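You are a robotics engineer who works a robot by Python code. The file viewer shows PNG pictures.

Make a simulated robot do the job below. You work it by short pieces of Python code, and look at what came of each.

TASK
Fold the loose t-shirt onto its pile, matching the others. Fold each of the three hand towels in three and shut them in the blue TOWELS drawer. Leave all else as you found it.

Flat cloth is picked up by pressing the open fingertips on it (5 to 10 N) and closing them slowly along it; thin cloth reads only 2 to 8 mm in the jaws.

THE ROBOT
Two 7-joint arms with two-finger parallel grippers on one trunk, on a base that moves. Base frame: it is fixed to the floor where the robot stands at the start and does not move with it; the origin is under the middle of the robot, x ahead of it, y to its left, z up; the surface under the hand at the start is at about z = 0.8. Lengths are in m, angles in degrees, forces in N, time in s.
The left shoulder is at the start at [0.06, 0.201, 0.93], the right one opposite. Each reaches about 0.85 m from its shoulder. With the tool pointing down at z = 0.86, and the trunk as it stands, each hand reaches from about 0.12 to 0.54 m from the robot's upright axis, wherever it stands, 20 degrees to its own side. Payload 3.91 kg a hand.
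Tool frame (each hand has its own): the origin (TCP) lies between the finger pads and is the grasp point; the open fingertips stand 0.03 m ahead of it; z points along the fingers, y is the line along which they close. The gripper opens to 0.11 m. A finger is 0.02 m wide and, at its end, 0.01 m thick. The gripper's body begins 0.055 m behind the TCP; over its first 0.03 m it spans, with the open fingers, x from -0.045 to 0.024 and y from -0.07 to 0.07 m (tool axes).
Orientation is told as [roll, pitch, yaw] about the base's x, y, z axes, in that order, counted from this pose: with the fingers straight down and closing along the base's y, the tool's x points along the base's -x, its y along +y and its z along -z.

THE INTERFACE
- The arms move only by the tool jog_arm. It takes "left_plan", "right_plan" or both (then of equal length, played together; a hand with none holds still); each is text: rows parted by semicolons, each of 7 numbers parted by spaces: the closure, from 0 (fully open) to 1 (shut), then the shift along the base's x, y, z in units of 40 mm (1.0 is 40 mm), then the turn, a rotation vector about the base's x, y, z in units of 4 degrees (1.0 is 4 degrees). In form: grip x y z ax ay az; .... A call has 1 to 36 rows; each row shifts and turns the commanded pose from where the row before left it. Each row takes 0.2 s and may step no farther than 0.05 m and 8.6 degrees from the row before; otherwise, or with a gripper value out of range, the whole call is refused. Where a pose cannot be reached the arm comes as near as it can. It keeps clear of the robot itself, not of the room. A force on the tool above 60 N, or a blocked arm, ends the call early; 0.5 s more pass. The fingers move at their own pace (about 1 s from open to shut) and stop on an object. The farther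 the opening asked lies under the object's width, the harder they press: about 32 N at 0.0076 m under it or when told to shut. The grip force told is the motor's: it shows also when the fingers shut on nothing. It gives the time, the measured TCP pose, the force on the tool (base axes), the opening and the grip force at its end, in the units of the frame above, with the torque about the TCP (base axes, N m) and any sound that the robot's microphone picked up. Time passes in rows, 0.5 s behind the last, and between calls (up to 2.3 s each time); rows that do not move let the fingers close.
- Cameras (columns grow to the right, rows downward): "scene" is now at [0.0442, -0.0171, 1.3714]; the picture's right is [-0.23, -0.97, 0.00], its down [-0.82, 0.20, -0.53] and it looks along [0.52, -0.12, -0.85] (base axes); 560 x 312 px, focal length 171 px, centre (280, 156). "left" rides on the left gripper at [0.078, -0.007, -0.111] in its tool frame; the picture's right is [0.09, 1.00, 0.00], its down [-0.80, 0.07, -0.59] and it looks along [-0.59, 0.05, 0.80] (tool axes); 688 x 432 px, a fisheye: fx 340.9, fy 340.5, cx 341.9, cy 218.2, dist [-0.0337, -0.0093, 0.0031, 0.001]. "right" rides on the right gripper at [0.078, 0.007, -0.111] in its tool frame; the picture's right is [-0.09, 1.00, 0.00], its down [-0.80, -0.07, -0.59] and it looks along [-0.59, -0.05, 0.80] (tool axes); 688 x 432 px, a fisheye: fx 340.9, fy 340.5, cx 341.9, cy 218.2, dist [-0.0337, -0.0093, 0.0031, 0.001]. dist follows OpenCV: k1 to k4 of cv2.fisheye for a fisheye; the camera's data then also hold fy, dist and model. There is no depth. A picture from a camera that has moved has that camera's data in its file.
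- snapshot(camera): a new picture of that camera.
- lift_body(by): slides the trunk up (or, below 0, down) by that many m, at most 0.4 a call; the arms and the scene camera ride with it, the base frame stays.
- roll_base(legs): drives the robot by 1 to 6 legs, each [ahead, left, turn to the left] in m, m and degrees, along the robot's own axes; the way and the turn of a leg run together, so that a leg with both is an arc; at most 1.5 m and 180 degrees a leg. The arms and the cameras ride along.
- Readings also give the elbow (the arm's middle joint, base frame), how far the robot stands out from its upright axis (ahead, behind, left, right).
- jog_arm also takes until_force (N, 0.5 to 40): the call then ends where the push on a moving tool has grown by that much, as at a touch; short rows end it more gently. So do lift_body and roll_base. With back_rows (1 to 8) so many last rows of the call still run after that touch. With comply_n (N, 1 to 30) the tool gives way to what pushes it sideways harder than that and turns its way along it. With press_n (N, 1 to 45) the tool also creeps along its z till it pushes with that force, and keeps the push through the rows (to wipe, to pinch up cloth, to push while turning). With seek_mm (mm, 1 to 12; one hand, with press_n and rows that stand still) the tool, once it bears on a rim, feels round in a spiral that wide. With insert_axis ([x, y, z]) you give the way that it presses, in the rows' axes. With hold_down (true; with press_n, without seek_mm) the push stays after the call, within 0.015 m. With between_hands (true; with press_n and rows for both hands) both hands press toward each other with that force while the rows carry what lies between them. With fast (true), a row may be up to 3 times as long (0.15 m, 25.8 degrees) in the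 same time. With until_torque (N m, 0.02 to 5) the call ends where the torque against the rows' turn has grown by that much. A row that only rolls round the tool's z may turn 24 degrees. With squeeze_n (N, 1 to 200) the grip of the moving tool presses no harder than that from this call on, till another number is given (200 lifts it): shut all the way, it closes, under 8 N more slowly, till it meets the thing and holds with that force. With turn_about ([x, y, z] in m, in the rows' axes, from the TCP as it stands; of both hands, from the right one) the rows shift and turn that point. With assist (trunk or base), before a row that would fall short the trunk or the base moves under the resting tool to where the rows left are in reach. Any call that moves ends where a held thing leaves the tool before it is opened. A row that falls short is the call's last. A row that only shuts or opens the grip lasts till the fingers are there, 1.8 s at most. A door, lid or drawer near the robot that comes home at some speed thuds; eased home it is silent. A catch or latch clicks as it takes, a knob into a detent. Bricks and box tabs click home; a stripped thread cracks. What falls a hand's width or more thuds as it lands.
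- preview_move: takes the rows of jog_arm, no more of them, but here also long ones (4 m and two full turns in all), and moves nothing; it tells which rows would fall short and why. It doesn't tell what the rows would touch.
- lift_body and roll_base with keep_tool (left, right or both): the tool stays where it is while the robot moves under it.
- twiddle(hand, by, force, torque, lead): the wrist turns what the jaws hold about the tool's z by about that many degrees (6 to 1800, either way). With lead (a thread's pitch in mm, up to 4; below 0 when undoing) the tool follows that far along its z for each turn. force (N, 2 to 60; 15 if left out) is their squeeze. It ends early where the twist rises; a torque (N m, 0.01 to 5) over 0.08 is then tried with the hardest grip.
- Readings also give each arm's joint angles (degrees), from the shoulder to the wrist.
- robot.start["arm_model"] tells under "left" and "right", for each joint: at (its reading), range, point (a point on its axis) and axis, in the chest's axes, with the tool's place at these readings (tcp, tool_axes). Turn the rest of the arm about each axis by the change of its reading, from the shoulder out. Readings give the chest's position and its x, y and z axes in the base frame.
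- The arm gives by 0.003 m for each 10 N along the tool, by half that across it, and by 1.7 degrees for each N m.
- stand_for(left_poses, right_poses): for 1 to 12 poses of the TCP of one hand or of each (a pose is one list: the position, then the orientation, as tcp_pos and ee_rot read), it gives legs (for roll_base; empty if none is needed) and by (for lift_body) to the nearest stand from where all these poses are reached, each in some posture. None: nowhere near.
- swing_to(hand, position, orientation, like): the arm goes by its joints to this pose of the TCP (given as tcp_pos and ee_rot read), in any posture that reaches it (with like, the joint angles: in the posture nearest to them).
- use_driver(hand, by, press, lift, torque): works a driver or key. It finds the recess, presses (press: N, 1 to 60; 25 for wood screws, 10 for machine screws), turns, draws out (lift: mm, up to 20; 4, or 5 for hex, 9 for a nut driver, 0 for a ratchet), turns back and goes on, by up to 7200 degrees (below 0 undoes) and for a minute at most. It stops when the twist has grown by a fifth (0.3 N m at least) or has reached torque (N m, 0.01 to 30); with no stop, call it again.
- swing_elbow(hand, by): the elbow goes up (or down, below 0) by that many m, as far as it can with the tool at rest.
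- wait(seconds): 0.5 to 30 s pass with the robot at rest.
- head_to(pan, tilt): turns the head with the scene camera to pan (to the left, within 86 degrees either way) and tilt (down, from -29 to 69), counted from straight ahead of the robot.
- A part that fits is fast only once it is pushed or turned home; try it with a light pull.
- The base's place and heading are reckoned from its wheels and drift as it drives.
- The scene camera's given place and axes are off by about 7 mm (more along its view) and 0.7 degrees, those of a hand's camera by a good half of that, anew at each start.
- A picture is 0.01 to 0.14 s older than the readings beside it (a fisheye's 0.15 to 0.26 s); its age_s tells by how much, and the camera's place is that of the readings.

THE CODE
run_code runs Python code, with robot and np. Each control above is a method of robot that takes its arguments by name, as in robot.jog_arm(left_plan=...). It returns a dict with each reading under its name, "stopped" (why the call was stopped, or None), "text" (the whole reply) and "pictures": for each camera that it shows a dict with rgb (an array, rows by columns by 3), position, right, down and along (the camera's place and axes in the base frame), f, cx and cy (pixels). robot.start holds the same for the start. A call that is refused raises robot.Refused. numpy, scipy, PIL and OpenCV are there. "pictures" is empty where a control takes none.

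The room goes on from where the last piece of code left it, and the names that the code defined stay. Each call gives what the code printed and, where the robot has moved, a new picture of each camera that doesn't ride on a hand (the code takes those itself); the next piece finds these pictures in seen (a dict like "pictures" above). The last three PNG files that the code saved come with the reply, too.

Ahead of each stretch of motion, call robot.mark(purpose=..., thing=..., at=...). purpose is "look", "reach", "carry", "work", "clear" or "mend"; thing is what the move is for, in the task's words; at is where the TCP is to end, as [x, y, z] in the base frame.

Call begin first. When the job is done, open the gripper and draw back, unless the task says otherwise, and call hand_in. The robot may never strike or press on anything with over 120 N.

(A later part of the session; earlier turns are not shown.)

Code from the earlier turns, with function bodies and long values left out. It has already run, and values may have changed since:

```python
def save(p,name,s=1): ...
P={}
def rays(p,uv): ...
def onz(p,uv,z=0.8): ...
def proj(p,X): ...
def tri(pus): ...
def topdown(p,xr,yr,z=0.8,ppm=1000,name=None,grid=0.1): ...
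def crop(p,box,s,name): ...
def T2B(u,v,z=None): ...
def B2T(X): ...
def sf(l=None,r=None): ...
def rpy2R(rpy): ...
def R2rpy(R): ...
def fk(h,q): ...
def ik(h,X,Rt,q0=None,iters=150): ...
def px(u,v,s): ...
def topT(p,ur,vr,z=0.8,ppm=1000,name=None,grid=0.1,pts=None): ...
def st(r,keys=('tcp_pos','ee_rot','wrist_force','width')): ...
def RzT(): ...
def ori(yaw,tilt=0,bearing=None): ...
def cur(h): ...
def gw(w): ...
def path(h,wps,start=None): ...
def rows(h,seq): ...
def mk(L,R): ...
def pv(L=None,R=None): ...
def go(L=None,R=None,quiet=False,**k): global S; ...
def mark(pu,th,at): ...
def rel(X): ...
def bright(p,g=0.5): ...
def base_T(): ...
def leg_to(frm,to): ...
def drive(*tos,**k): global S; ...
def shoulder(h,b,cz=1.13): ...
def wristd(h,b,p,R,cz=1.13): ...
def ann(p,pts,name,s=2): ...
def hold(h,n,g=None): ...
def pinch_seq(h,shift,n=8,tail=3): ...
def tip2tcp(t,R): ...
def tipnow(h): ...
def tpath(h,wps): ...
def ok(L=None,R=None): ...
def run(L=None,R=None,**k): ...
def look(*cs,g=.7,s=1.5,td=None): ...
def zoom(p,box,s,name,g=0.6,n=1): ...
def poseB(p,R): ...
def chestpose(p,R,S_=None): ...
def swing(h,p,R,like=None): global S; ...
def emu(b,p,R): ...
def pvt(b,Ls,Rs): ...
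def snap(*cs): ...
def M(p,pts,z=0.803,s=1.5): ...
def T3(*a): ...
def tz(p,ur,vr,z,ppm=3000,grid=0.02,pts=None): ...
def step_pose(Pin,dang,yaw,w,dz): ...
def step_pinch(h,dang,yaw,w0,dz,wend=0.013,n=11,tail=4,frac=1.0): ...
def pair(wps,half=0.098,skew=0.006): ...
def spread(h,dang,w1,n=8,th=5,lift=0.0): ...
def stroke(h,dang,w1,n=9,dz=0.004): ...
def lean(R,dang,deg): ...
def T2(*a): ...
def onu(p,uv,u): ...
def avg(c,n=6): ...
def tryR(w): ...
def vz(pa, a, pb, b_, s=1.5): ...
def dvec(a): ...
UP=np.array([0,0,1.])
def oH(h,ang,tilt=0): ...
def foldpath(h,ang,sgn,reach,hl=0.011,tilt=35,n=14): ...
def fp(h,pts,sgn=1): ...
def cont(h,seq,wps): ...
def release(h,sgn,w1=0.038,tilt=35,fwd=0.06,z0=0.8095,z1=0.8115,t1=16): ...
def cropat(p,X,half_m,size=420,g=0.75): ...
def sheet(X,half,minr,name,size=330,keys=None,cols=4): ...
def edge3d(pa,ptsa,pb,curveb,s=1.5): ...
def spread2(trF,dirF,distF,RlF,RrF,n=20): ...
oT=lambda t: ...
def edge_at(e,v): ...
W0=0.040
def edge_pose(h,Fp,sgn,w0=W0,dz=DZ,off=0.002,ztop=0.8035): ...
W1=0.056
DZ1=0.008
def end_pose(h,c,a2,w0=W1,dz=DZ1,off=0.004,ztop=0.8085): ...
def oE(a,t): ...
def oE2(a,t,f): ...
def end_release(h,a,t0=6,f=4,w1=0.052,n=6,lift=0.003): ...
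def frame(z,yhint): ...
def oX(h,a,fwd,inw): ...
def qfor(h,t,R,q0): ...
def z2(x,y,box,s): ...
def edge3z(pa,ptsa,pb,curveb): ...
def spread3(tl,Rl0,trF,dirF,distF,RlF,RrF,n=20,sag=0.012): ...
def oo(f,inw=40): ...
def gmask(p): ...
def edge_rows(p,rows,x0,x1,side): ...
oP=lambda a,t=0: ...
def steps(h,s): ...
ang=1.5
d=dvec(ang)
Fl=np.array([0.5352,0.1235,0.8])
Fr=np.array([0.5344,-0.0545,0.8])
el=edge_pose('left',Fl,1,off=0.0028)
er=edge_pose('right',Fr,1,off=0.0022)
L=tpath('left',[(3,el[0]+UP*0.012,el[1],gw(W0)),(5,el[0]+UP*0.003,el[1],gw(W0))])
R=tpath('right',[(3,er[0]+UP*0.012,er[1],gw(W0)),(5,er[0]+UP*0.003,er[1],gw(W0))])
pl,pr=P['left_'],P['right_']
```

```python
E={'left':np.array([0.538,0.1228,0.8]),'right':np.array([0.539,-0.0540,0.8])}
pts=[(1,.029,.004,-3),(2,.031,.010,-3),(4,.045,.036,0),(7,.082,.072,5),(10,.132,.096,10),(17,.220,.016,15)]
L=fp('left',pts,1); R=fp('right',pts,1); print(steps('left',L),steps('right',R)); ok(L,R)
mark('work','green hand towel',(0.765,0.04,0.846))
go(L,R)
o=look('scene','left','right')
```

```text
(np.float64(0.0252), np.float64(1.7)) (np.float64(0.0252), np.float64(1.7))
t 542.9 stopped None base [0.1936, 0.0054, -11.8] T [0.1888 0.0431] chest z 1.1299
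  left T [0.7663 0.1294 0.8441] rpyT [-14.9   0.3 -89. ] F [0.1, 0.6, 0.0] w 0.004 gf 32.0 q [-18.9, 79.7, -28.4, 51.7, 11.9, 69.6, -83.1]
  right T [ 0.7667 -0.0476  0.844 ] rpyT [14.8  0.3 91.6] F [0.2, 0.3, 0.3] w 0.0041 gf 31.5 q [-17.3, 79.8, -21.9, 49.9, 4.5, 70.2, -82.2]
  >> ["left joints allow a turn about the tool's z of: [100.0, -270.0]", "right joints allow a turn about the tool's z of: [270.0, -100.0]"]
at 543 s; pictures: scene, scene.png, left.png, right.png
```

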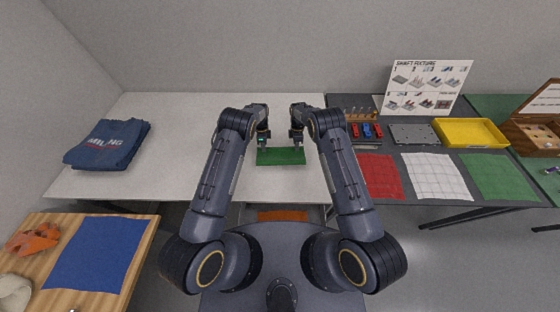

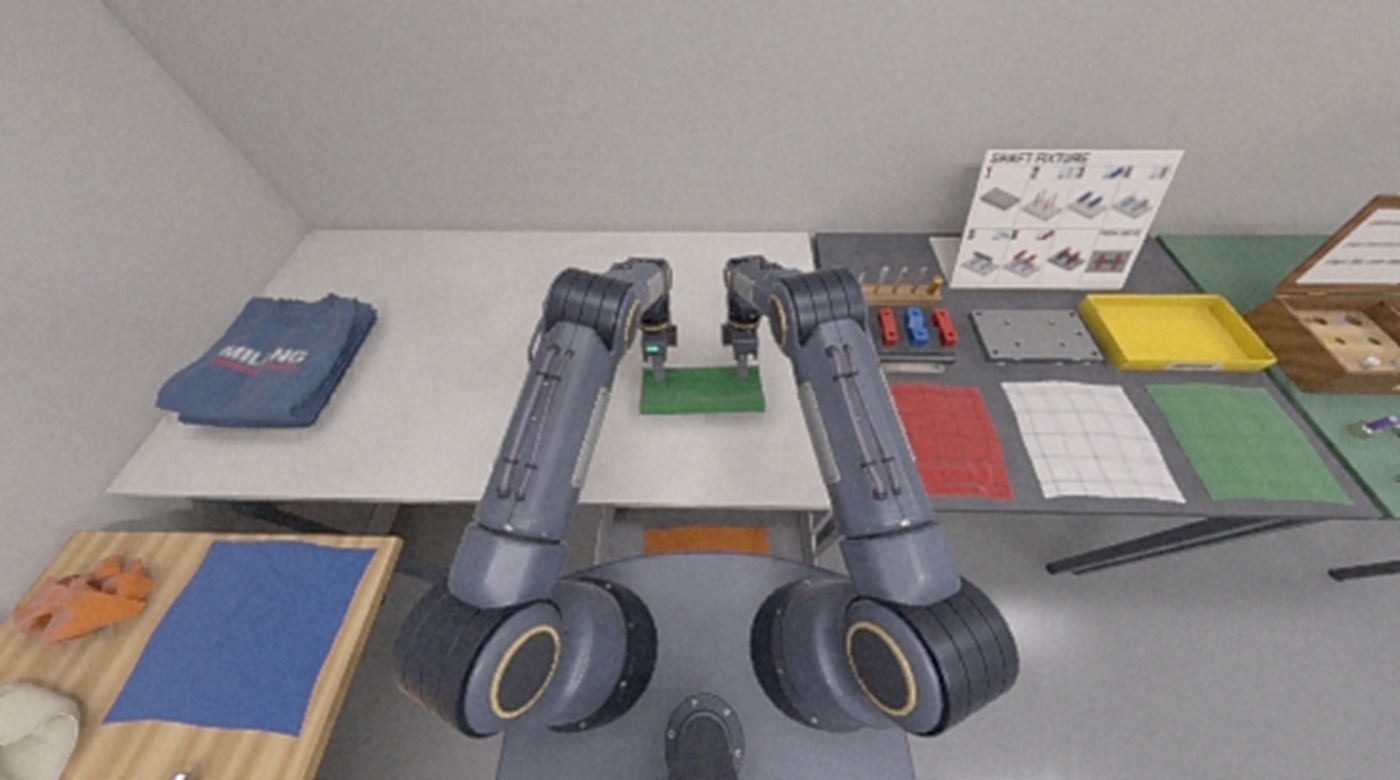

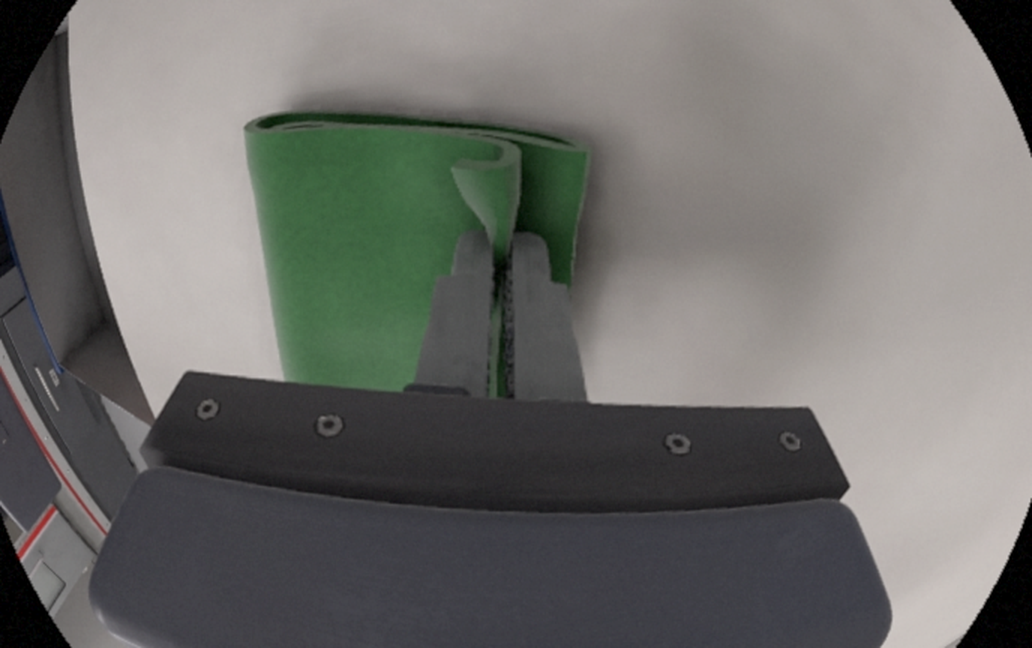

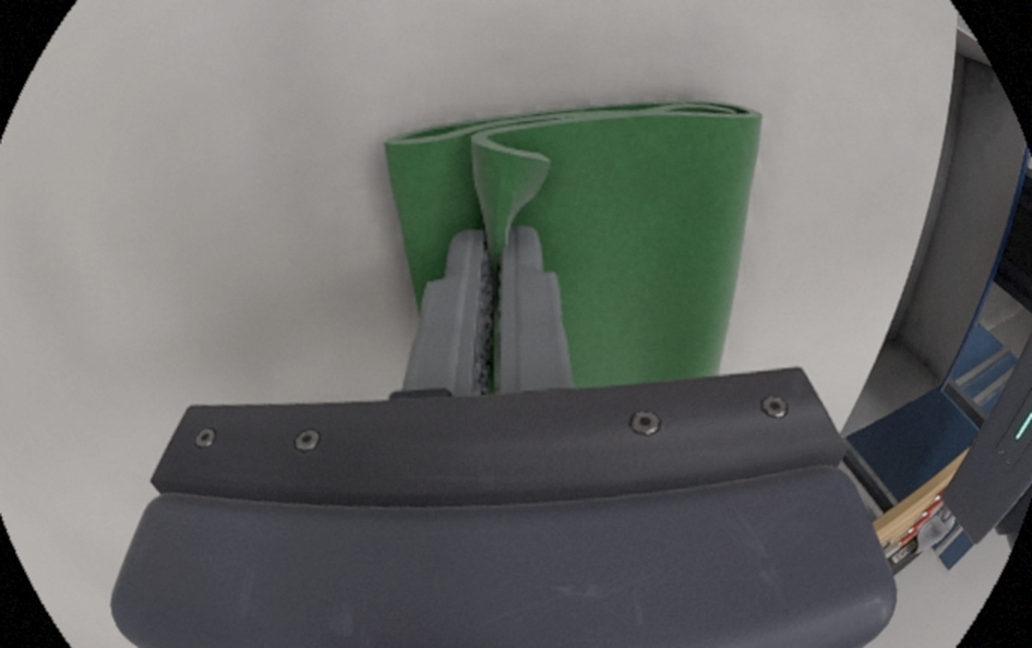

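```python
pl,pr=snap('left','right')
print(M(pl,[(246,128),(283,378),(590,152),(574,275)],0.806),M(pr,[(761,116),(720,372),(386,145),(417,315)],0.806))
a2=1.5
cl=np.array([0.724,0.167,0.8]); cr=np.array([0.729,-0.088,0.8])
el=end_pose('left',cl,a2); er=end_pose('right',cr,a2); print(el[0],er[0],W1,DZ1)
L=release('left',1,w1=0.04,tilt=15,fwd=0.055,z0=0.814,z1=0.815,t1=6); R=release('right',1,w1=0.04,tilt=15,fwd=0.055,z0=0.814,z1=0.815,t1=6)
tip=lambda s:s[-1][0]+0.03*s[-1][1][:,2]
L=cont('left',L,[(3,tip(L)+[0.0,0.002,0.03],oH('left',ang+8,0),None),(15,el[0]+UP*0.05,el[1],gw(W1))])
R=cont('right',R,[(3,tip(R)+[0.0,-0.002,0.03],oH('right',ang-8,0),None),(15,er[0]+UP*0.05,er[1],gw(W1))])
print(steps('left',L),steps('right',R)); ok(L,R)
mark('clear','green hand towel',(0.726,0.04,0.885))
go(L,R)
o=look('scene','left','right',td=((0.52,0.92),(-0.2,0.3)))
```

```text
[[0.6504 0.1613 0.806 ]
 [0.649  0.0322 0.806 ]
 [0.7803 0.1676 0.806 ]
 [0.7823 0.1255 0.806 ]] [[ 0.6527 -0.087   0.806 ]
 [ 0.6519  0.0391  0.806 ]
 [ 0.7882 -0.0876  0.806 ]
 [ 0.7881 -0.0268  0.806 ]]
[0.7246 0.1428 0.8048] [ 0.7284 -0.0638  0.8048] 0.056 0.008
(np.float64(0.0129), np.float64(6.9)) (np.float64(0.0129), np.float64(6.9))
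t 548.6 stopped None base [0.1937, 0.0054, -11.8] T [0.1889 0.0431] chest z 1.1293
  left T [0.7254 0.146  0.8844] rpyT [-7.6 -0.1  1.7] F [-0.9, 0.1, -0.4] w 0.056 gf 0.1 q [-32.5, 66.5, -43.8, 85.0, 39.6, 45.6, -17.5]
  right T [ 0.7289 -0.0691  0.884 ] rpyT [7.9 0.  1.4] F [0.4, 0.2, 0.5] w 0.0551 gf 0.1 q [-28.6, 64.7, -37.1, 82.7, 30.6, 44.8, -15.2]
  >> ["left joints allow a turn about the tool's z of: [220.0, -200.0]", "right joints allow a turn about the tool's z of: [210.0, -210.0]"]
at 549 s; pictures: scene, scene.png, left.png, right.png
```

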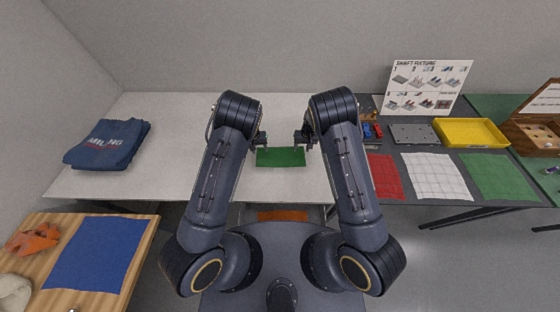

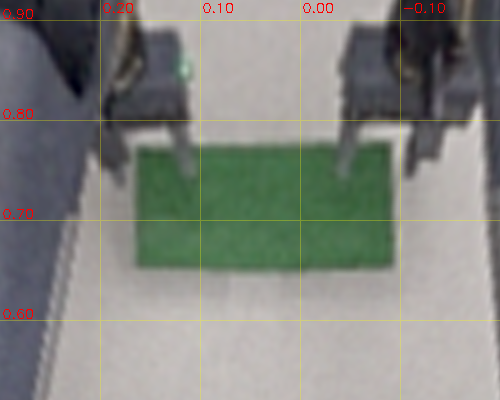

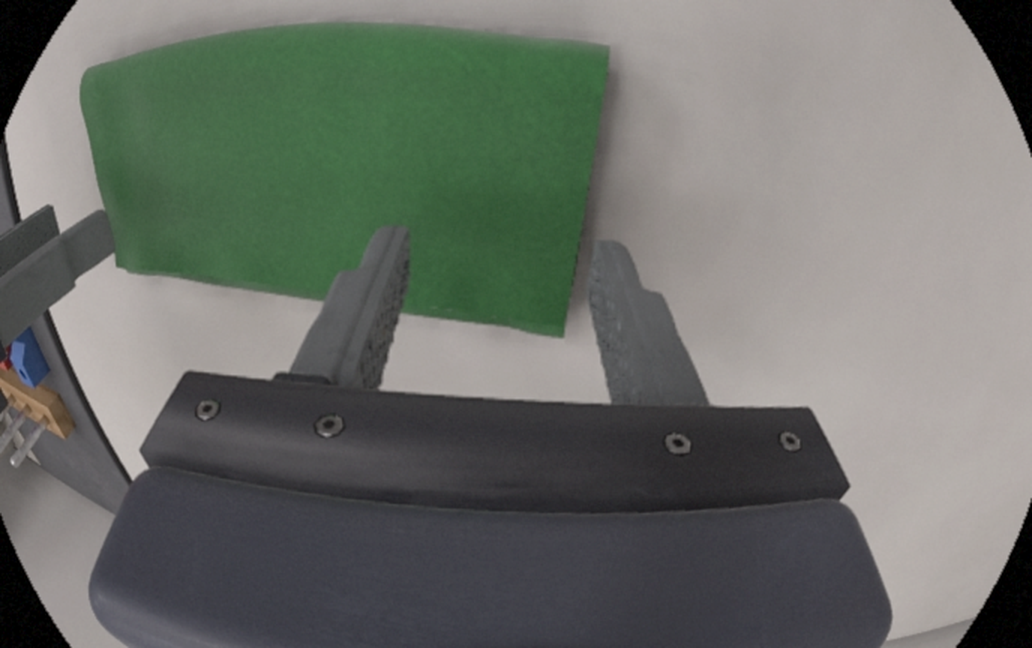

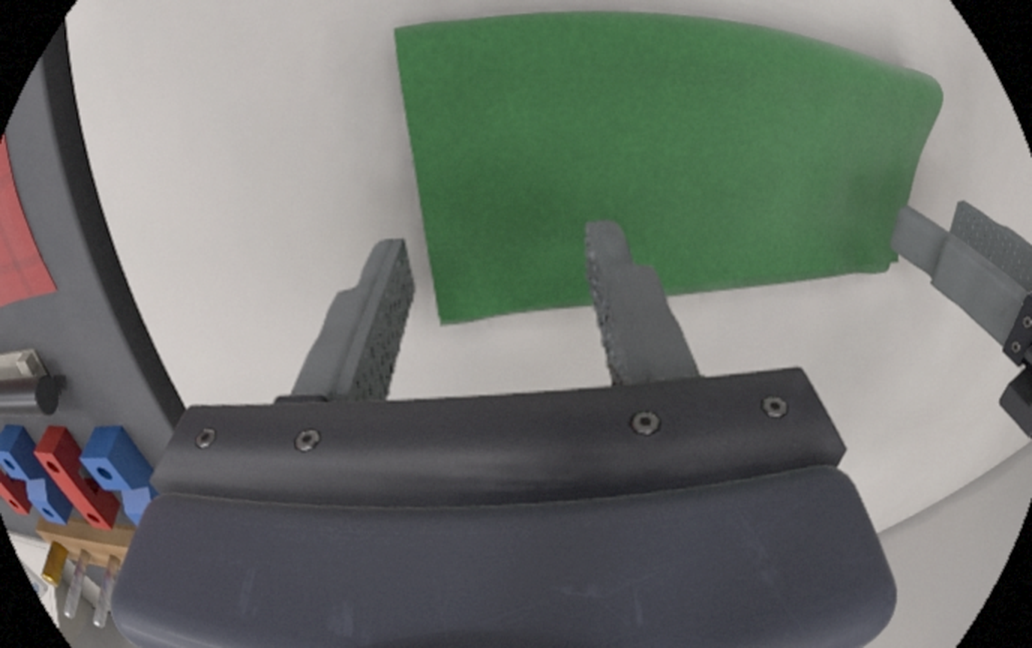

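```python
pl,pr=snap('left','right')
def erows(p,rows,x0,x1,side,z):
    m=gmask(p); out=[]
    for y in rows:
        xs=np.where(m[y,x0:x1])[0]
        if len(xs): out.append(((xs.max()+x0+.5) if side>0 else (xs.min()+x0-.5),y))
    return B2T(onz(p,out,z))
print(erows(pl,range(36,222,20),330,420,1,0.807)); print(erows(pr,range(26,214,20),255,340,-1,0.807))
print(M(pl,[(609,46),(563,337)],0.807),M(pr,[(395,29),(441,324)],0.807))
save(bright(pl,.7),'left.png',1.5); save(bright(pr,.7),'right.png',1.5)
```

```text
[[0.6601 0.166  0.807 ]
 [0.6716 0.1673 0.807 ]
 [0.6834 0.1671 0.807 ]
 [0.6954 0.1675 0.807 ]
 [0.7077 0.1679 0.807 ]
 [0.7204 0.1684 0.807 ]
 [0.7339 0.1684 0.807 ]
 [0.7479 0.1691 0.807 ]
 [0.763  0.1692 0.807 ]
 [0.7791 0.1701 0.807 ]]
[[ 0.6588 -0.0913  0.807 ]
 [ 0.6705 -0.0915  0.807 ]
 [ 0.6822 -0.0913  0.807 ]
 [ 0.6942 -0.0911  0.807 ]
 [ 0.7064 -0.091   0.807 ]
 [ 0.719  -0.0904  0.807 ]
 [ 0.732  -0.0905  0.807 ]
 [ 0.7457 -0.0907  0.807 ]
 [ 0.7603 -0.0903  0.807 ]
 [ 0.7758 -0.0906  0.807 ]]
[[0.6569 0.1662 0.807 ]
 [0.7863 0.1704 0.807 ]] [[ 0.6548 -0.091   0.807 ]
 [ 0.7839 -0.0902  0.807 ]]
at 549 s; pictures: left.png, right.png
```

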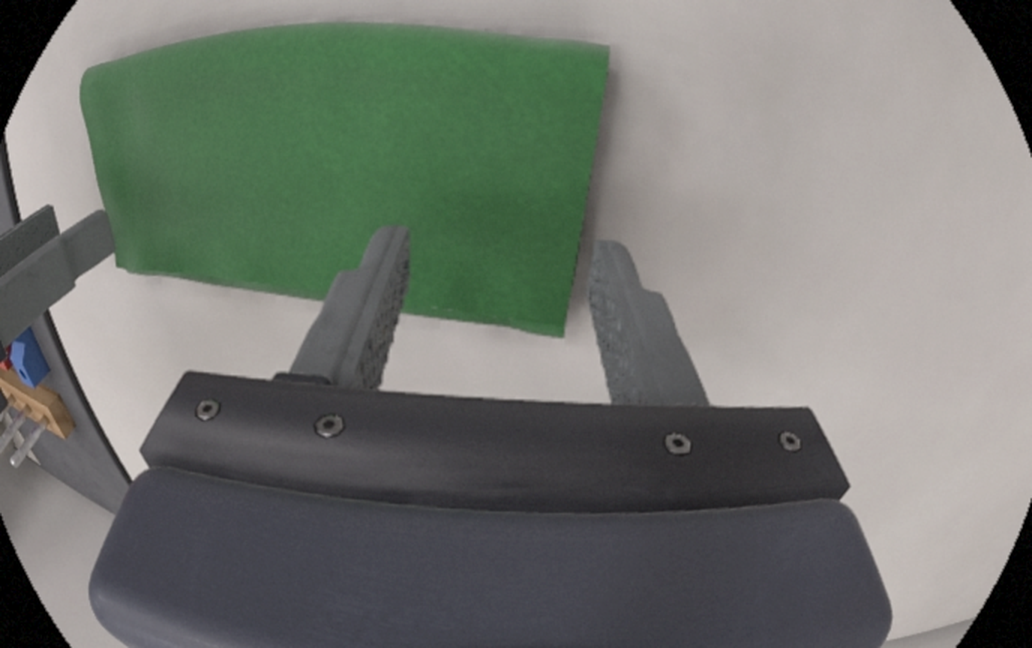

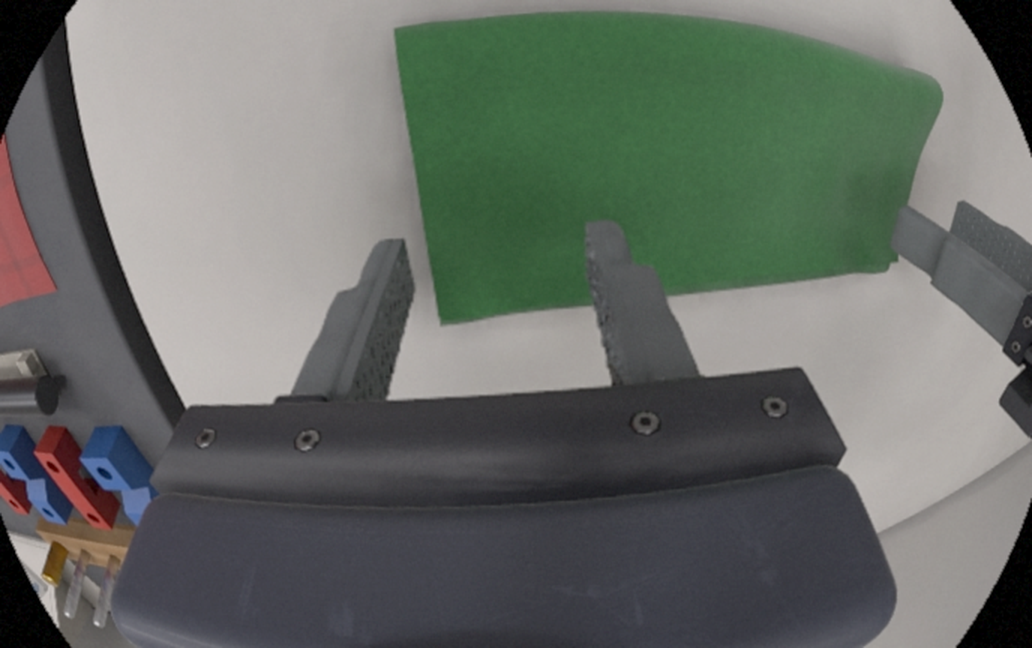

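```python
a2=0.5
cl=np.array([0.722,0.1690,0.8]); cr=np.array([0.721,-0.0904,0.8])
el=end_pose('left',cl,a2); er=end_pose('right',cr,a2)
L=tpath('left',[(3,el[0]+UP*0.014,el[1],gw(W1)),(5,el[0]+UP*0.003,el[1],gw(W1))])
R=tpath('right',[(3,er[0]+UP*0.014,er[1],gw(W1)),(5,er[0]+UP*0.003,er[1],gw(W1))])
mark('reach','green hand towel',tip2tcp(*el))
run(L,R)
go(hold('left',6),hold('right',6),press_n=8)
print(tipnow('left'),tipnow('right'))
o=look('left','right')
```

```text
t 550.3 stopped None base [0.1937, 0.0054, -11.8] T [0.1889 0.0431] chest z 1.1293
  left T [0.7212 0.1491 0.8376] rpyT [-7.7  0.   0.6] F [-0.2, 0.5, 0.8] w 0.056 gf 0.2 q [-28.5, 70.8, -40.0, 84.3, 40.9, 40.6, -20.7]
  right T [ 0.7208 -0.0694  0.8381] rpyT [7.4 0.2 0.6] F [0.4, 0.1, 1.0] w 0.0551 gf 0.0 q [-25.9, 69.1, -34.5, 83.1, 32.0, 39.2, -16.1]
  >> ["left joints allow a turn about the tool's z of: [220.0, -210.0]", "right joints allow a turn about the tool's z of: [210.0, -210.0]"]
t 551.7 stopped None base [0.1936, 0.0054, -11.8] T [0.1888 0.0431] chest z 1.1294
  left T [0.7216 0.1489 0.8346] rpyT [-7.7  0.   0.6] F [-1.3, 1.3, 7.1] w 0.056 gf 0.1 q [-28.1, 71.3, -39.8, 83.8, 40.9, 40.5, -20.6]
  right T [ 0.7208 -0.0694  0.8341] rpyT [7.6 0.1 0.6] F [-0.1, 0.4, 7.2] w 0.0551 gf 0.1 q [-25.4, 69.7, -34.1, 82.7, 32.1, 38.9, -16.3]
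  >> ["left joints allow a turn about the tool's z of: [220.0, -210.0]", "right joints allow a turn about the tool's z of: [210.0, -210.0]"]
[0.7216 0.1449 0.8049] [ 0.7207 -0.0654  0.8044]
at 552 s; pictures: scene, left.png, right.png
```

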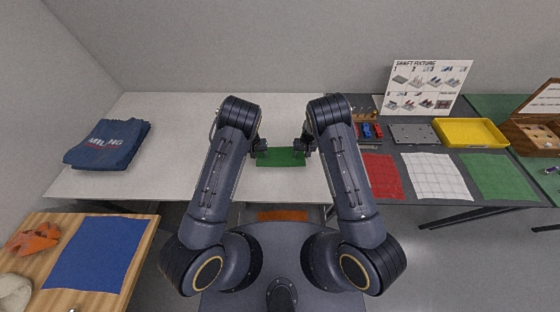

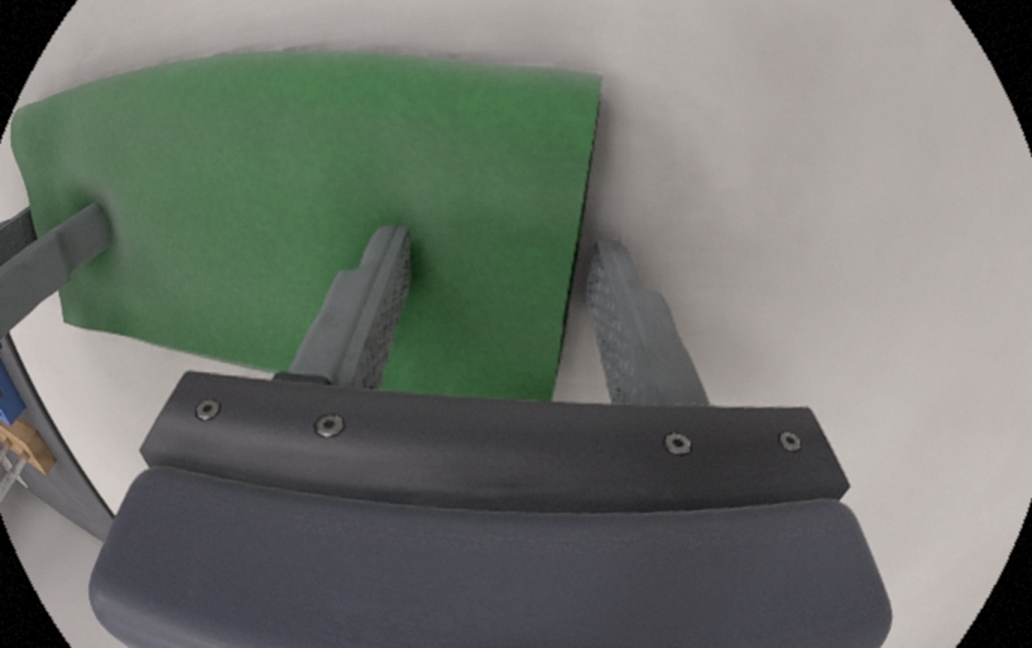

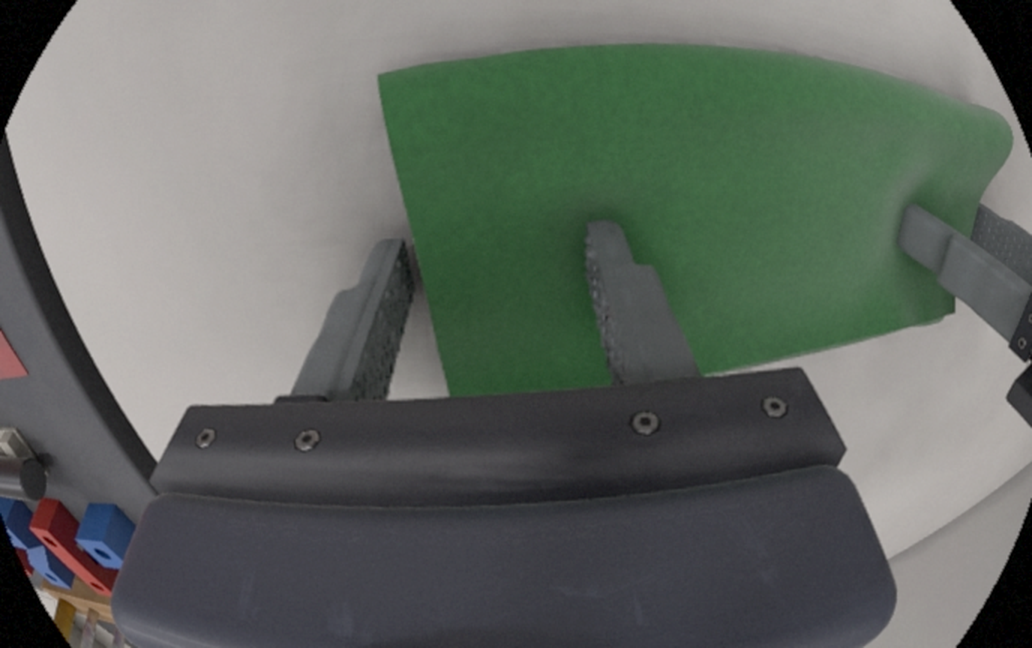

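```python
mark('reach','green hand towel',cur('left')[0])
go(step_pinch('left',a2-90,a2,W1,DZ1,wend=0.018,n=11,tail=3),step_pinch('right',a2+90,a2,W1,DZ1,wend=0.018,n=11,tail=3),press_n=8)
print(tipnow('left'),tipnow('right'))
o=look('left','right')
```

```text
t 554.9 stopped None base [0.1937, 0.0054, -11.8] T [0.1889 0.0431] chest z 1.1294
  left T [0.7222 0.1345 0.8346] rpyT [-17.8  -0.5   0.6] F [0.0, 0.1, 7.9] w 0.0113 gf 31.8 q [-20.9, 68.0, -31.8, 84.4, 45.0, 39.7, -28.6]
  right T [ 0.7207 -0.0545  0.8353] rpyT [17.5 -0.2  0.8] F [-0.2, 0.4, 9.7] w 0.0106 gf 29.7 q [-18.1, 66.8, -25.9, 83.2, 35.7, 38.3, -23.7]
  >> ["left joints allow a turn about the tool's z of: [210.0, -210.0]", "right joints allow a turn about the tool's z of: [210.0, -210.0]"]
[0.7226 0.1253 0.806 ] [ 0.7207 -0.0455  0.8067]
at 555 s; pictures: scene, left.png, right.png
```

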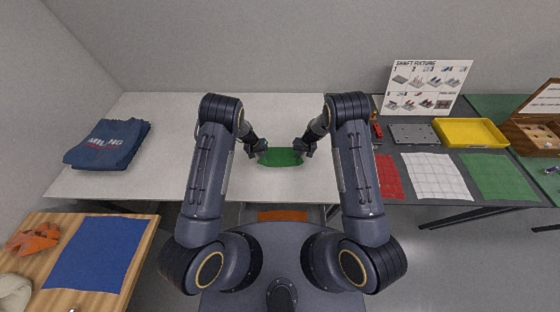

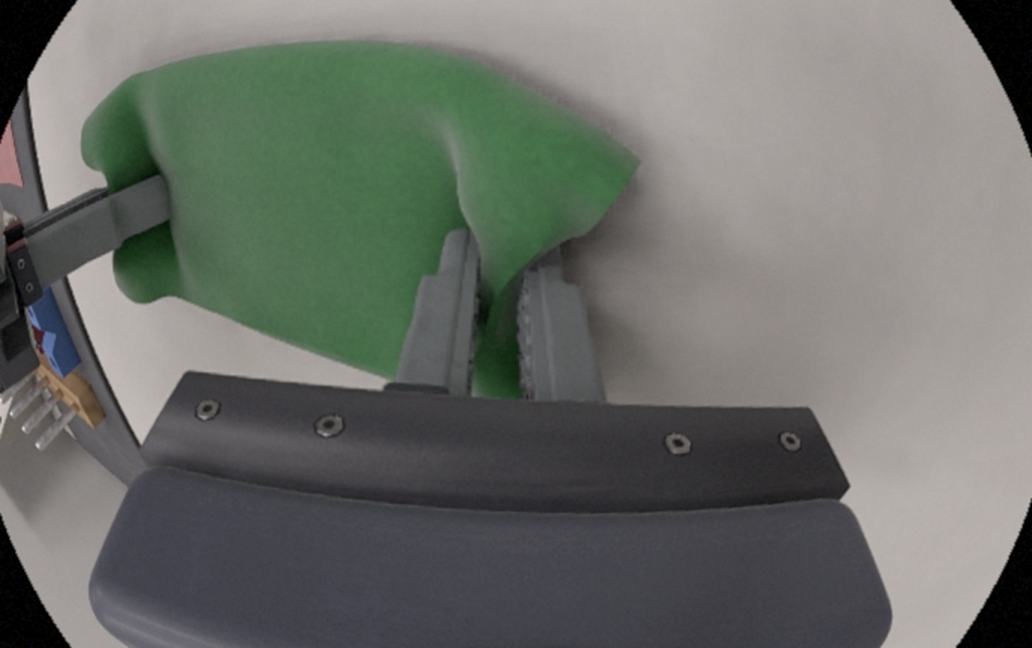

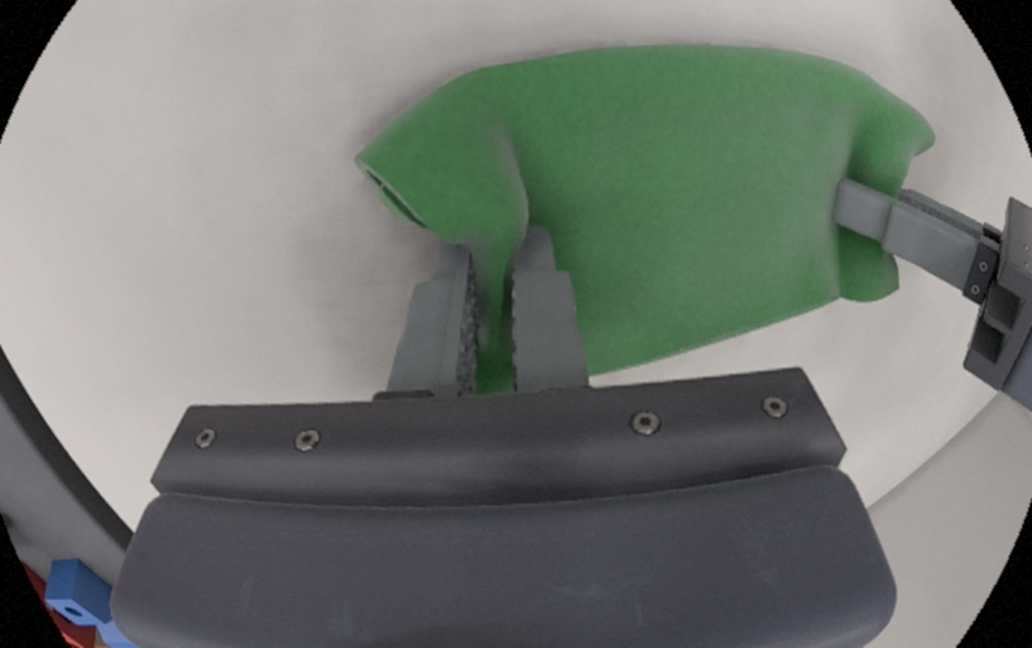

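```python
tl,tr=tipnow('left'),tipnow('right'); m=(tl+tr)/2
wp=[(3,(m[0],m[1],0.826),90.3,*oE(0.5,13),0.0855),(6,(m[0]-0.012,m[1],0.856),90,*oE(0,9),0.0855),(12,(0.655,0.042,0.872),89.2,*oE(-0.8,9),0.0855)]
L,R=pair(wp); print(steps('left',L),steps('right',R)); ok(L,R)
mark('carry','green hand towel',(0.28,0.037,0.71))
go(L,R)
o=look('left','right')
```

```text
(np.float64(0.0126), np.float64(1.6)) (np.float64(0.0128), np.float64(1.5))
t 557.8 stopped None base [0.1937, 0.0054, -11.8] T [0.1889 0.0431] chest z 1.1305
  left T [0.6552 0.1313 0.8981] rpyT [-8.9  0.7 -0.7] F [-0.4, -2.0, -0.5] w 0.0103 gf 29.2 q [-37.5, 58.7, -40.6, 100.6, 39.1, 38.3, -20.6]
  right T [ 0.6525 -0.0476  0.8988] rpyT [ 8.8 -0.2 -0.8] F [0.6, 2.4, 0.3] w 0.0101 gf 27.5 q [-34.6, 56.1, -34.0, 101.1, 30.7, 34.2, -13.0]
  >> ["left joints allow a turn about the tool's z of: [230.0, -210.0]", "right joints allow a turn about the tool's z of: [130.0, -230.0]"]
at 558 s; pictures: scene, left.png, right.png
```

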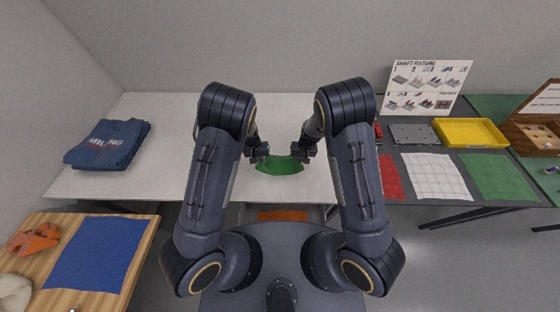

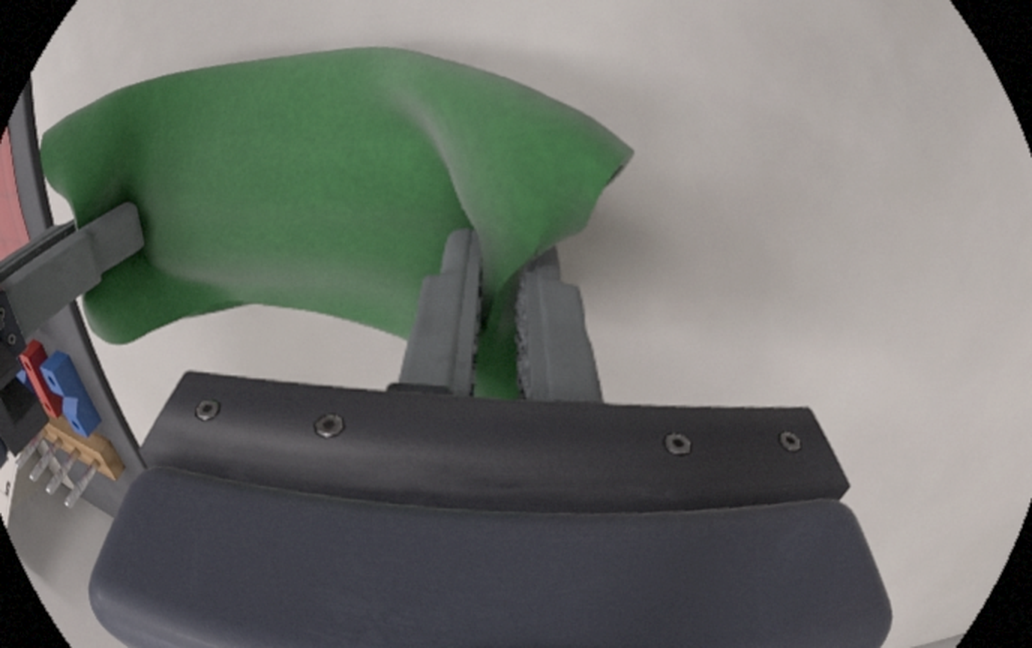

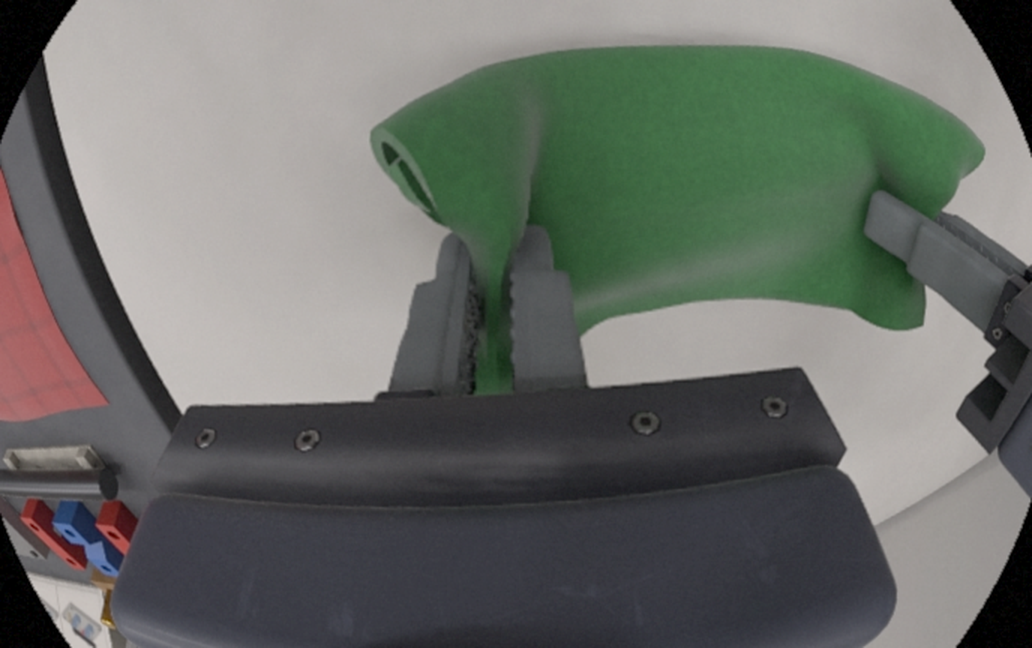

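```python
drive((-0.175,0.045,-0.8))
o=look('scene','left','right')
print(tipnow('left'),tipnow('right'))
```

```text
t 560.0 stopped None base [-0.1672, 0.0727, -12.2] T [-0.1782  0.0387] chest z 1.1305
  left T [0.29   0.13   0.8986] rpyT [-8.9  0.6 -0.8] F [-1.2, -2.4, -0.7] w 0.0103 gf 29.4 q [-37.3, 58.9, -40.6, 100.3, 39.1, 38.5, -20.5]
  right T [ 0.2867 -0.0495  0.8987] rpyT [ 8.9 -0.3 -1.1] F [0.3, 2.8, 0.1] w 0.0101 gf 27.5 q [-34.3, 56.3, -34.0, 100.8, 30.7, 34.3, -13.1]
[0.2896 0.1253 0.869 ] [ 0.2869 -0.0449  0.8691]
at 560 s; pictures: scene, scene.png, left.png, right.png
```

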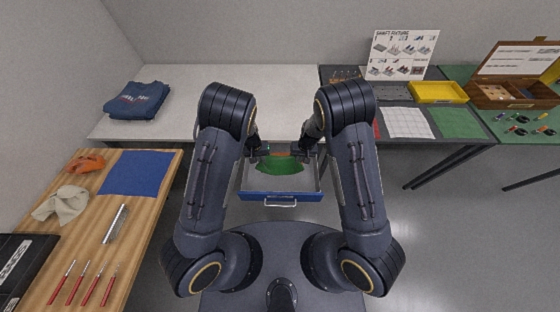

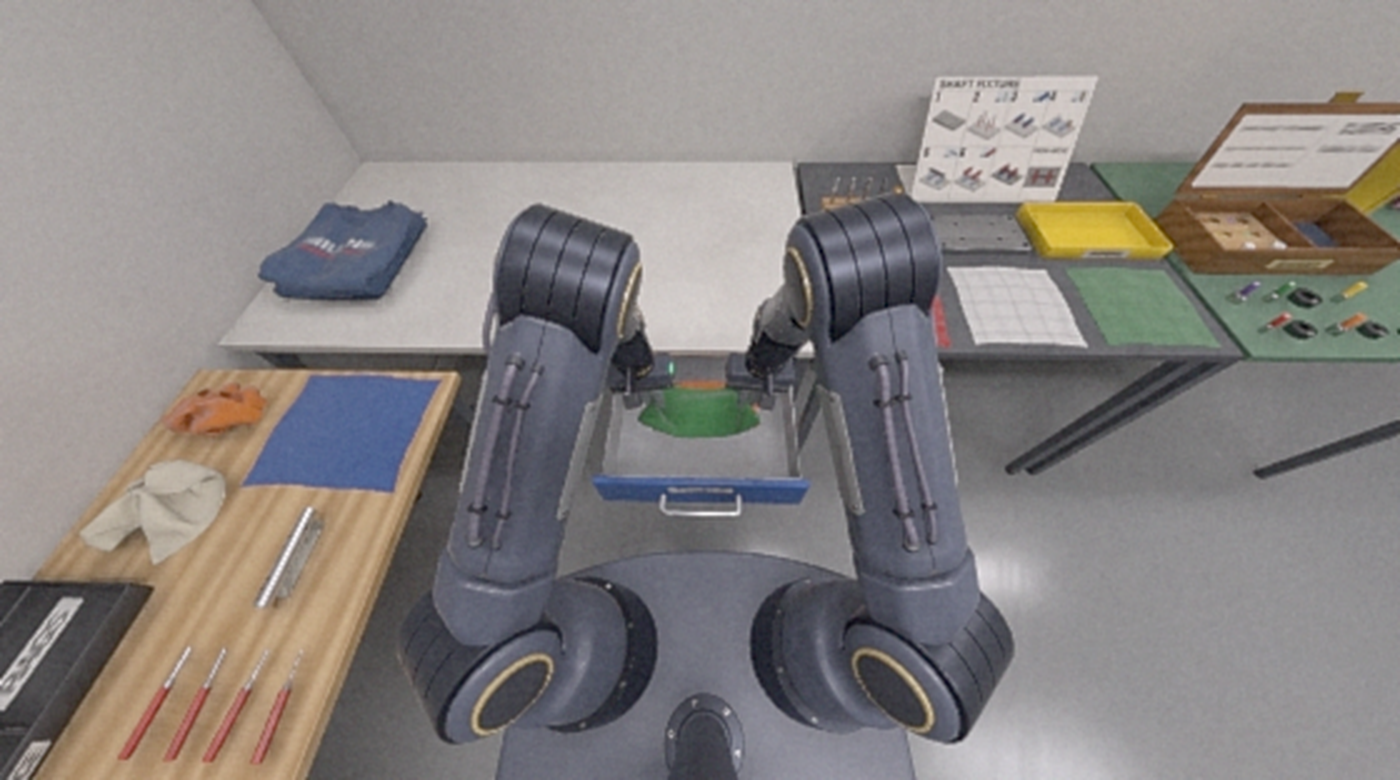

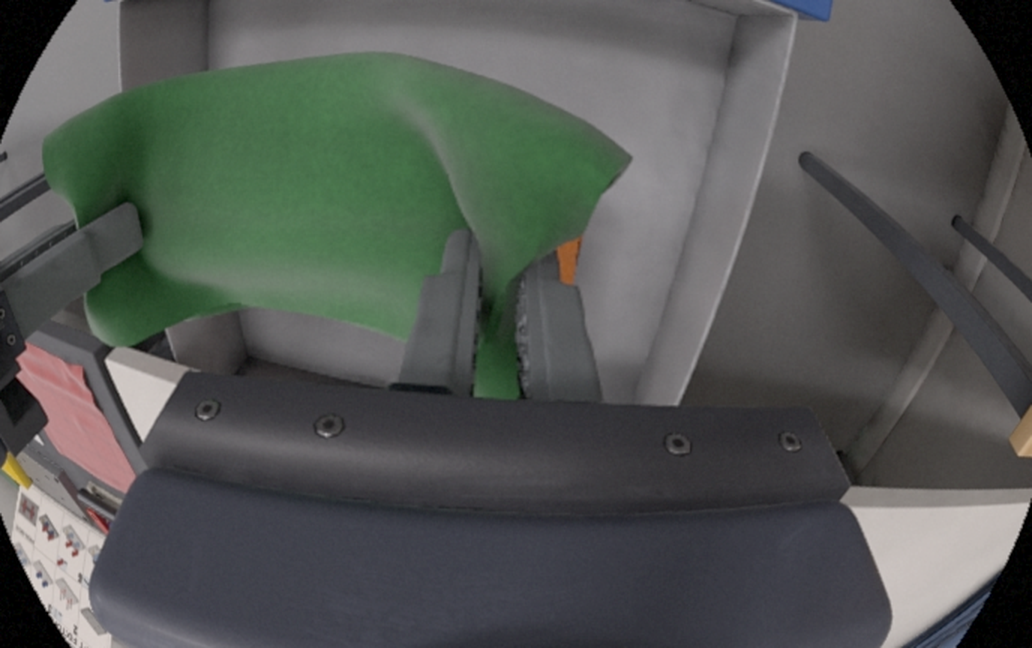

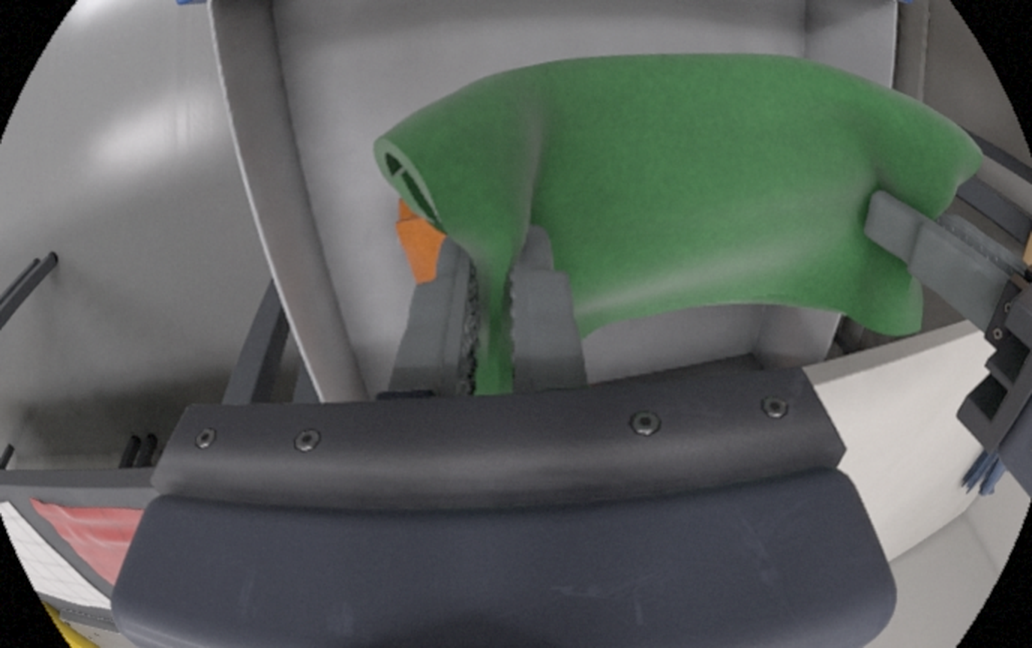

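```python
p,pl,pr=snap('scene','left','right'); p=avg('scene',4)
print('floor front corners',M(pl,[(738,14),(650,385)],0.668),M(pr,[(273,5),(806,3),(350,380)],0.668))
print('wall tops',M(pl,[(796,14),(680,403),(120,5),(830,20)],0.767),M(pr,[(211,3),(320,400),(897,3)],0.767))
print('orange',M(pr,[(400,200),(398,224),(417,282)],0.676),M(pl,[(581,238),(575,283)],0.676))
print('back',M(pl,[(247,357)],0.668),M(pr,[(753,353)],0.668))
print('face top',M(p,[(594,479),(810,481)],0.775,2.5))
print('table edge',M(pl,[(850,488),(108,356)],0.8),M(pr,[(805,368),(970,322)],0.8))
zoom(p,(225,135,335,215),10,'a.png'); zoom(pl,(430,0,600,100),6,'b.png'); zoom(pr,(100,0,310,200),5,'c.png')
```

```text
floor front corners [[0.1872 0.2355 0.668 ]
 [0.4971 0.2347 0.668 ]] [[ 0.176  -0.1524  0.668 ]
 [ 0.1991  0.2398  0.668 ]
 [ 0.4892 -0.1754  0.668 ]]
wall tops [[ 0.1859  0.2383  0.767 ]
 [ 0.4264  0.2321  0.767 ]
 [ 0.1751 -0.162   0.767 ]
 [ 0.1825  0.2569  0.767 ]] [[ 0.1732 -0.155   0.767 ]
 [ 0.4209 -0.1657  0.767 ]
 [ 0.1858  0.2439  0.767 ]]
orange [[ 0.3331 -0.093   0.676 ]
 [ 0.3508 -0.0981  0.676 ]
 [ 0.4004 -0.0942  0.676 ]] [[0.3661 0.1534 0.676 ]
 [0.4035 0.1542 0.676 ]]
back [[ 0.552  -0.1776  0.668 ]] [[0.5543 0.2236 0.668 ]]
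face top [[ 0.1655  0.2454  0.775 ]
 [ 0.1552 -0.1745  0.775 ]]
table edge [[ 0.4595  0.3786  0.8   ]
 [ 0.4644 -0.2419  0.8   ]] [[0.4501 0.1712 0.8   ]
 [0.4627 0.4252 0.8   ]]
at 561 s; pictures: a.png, b.png, c.png
```

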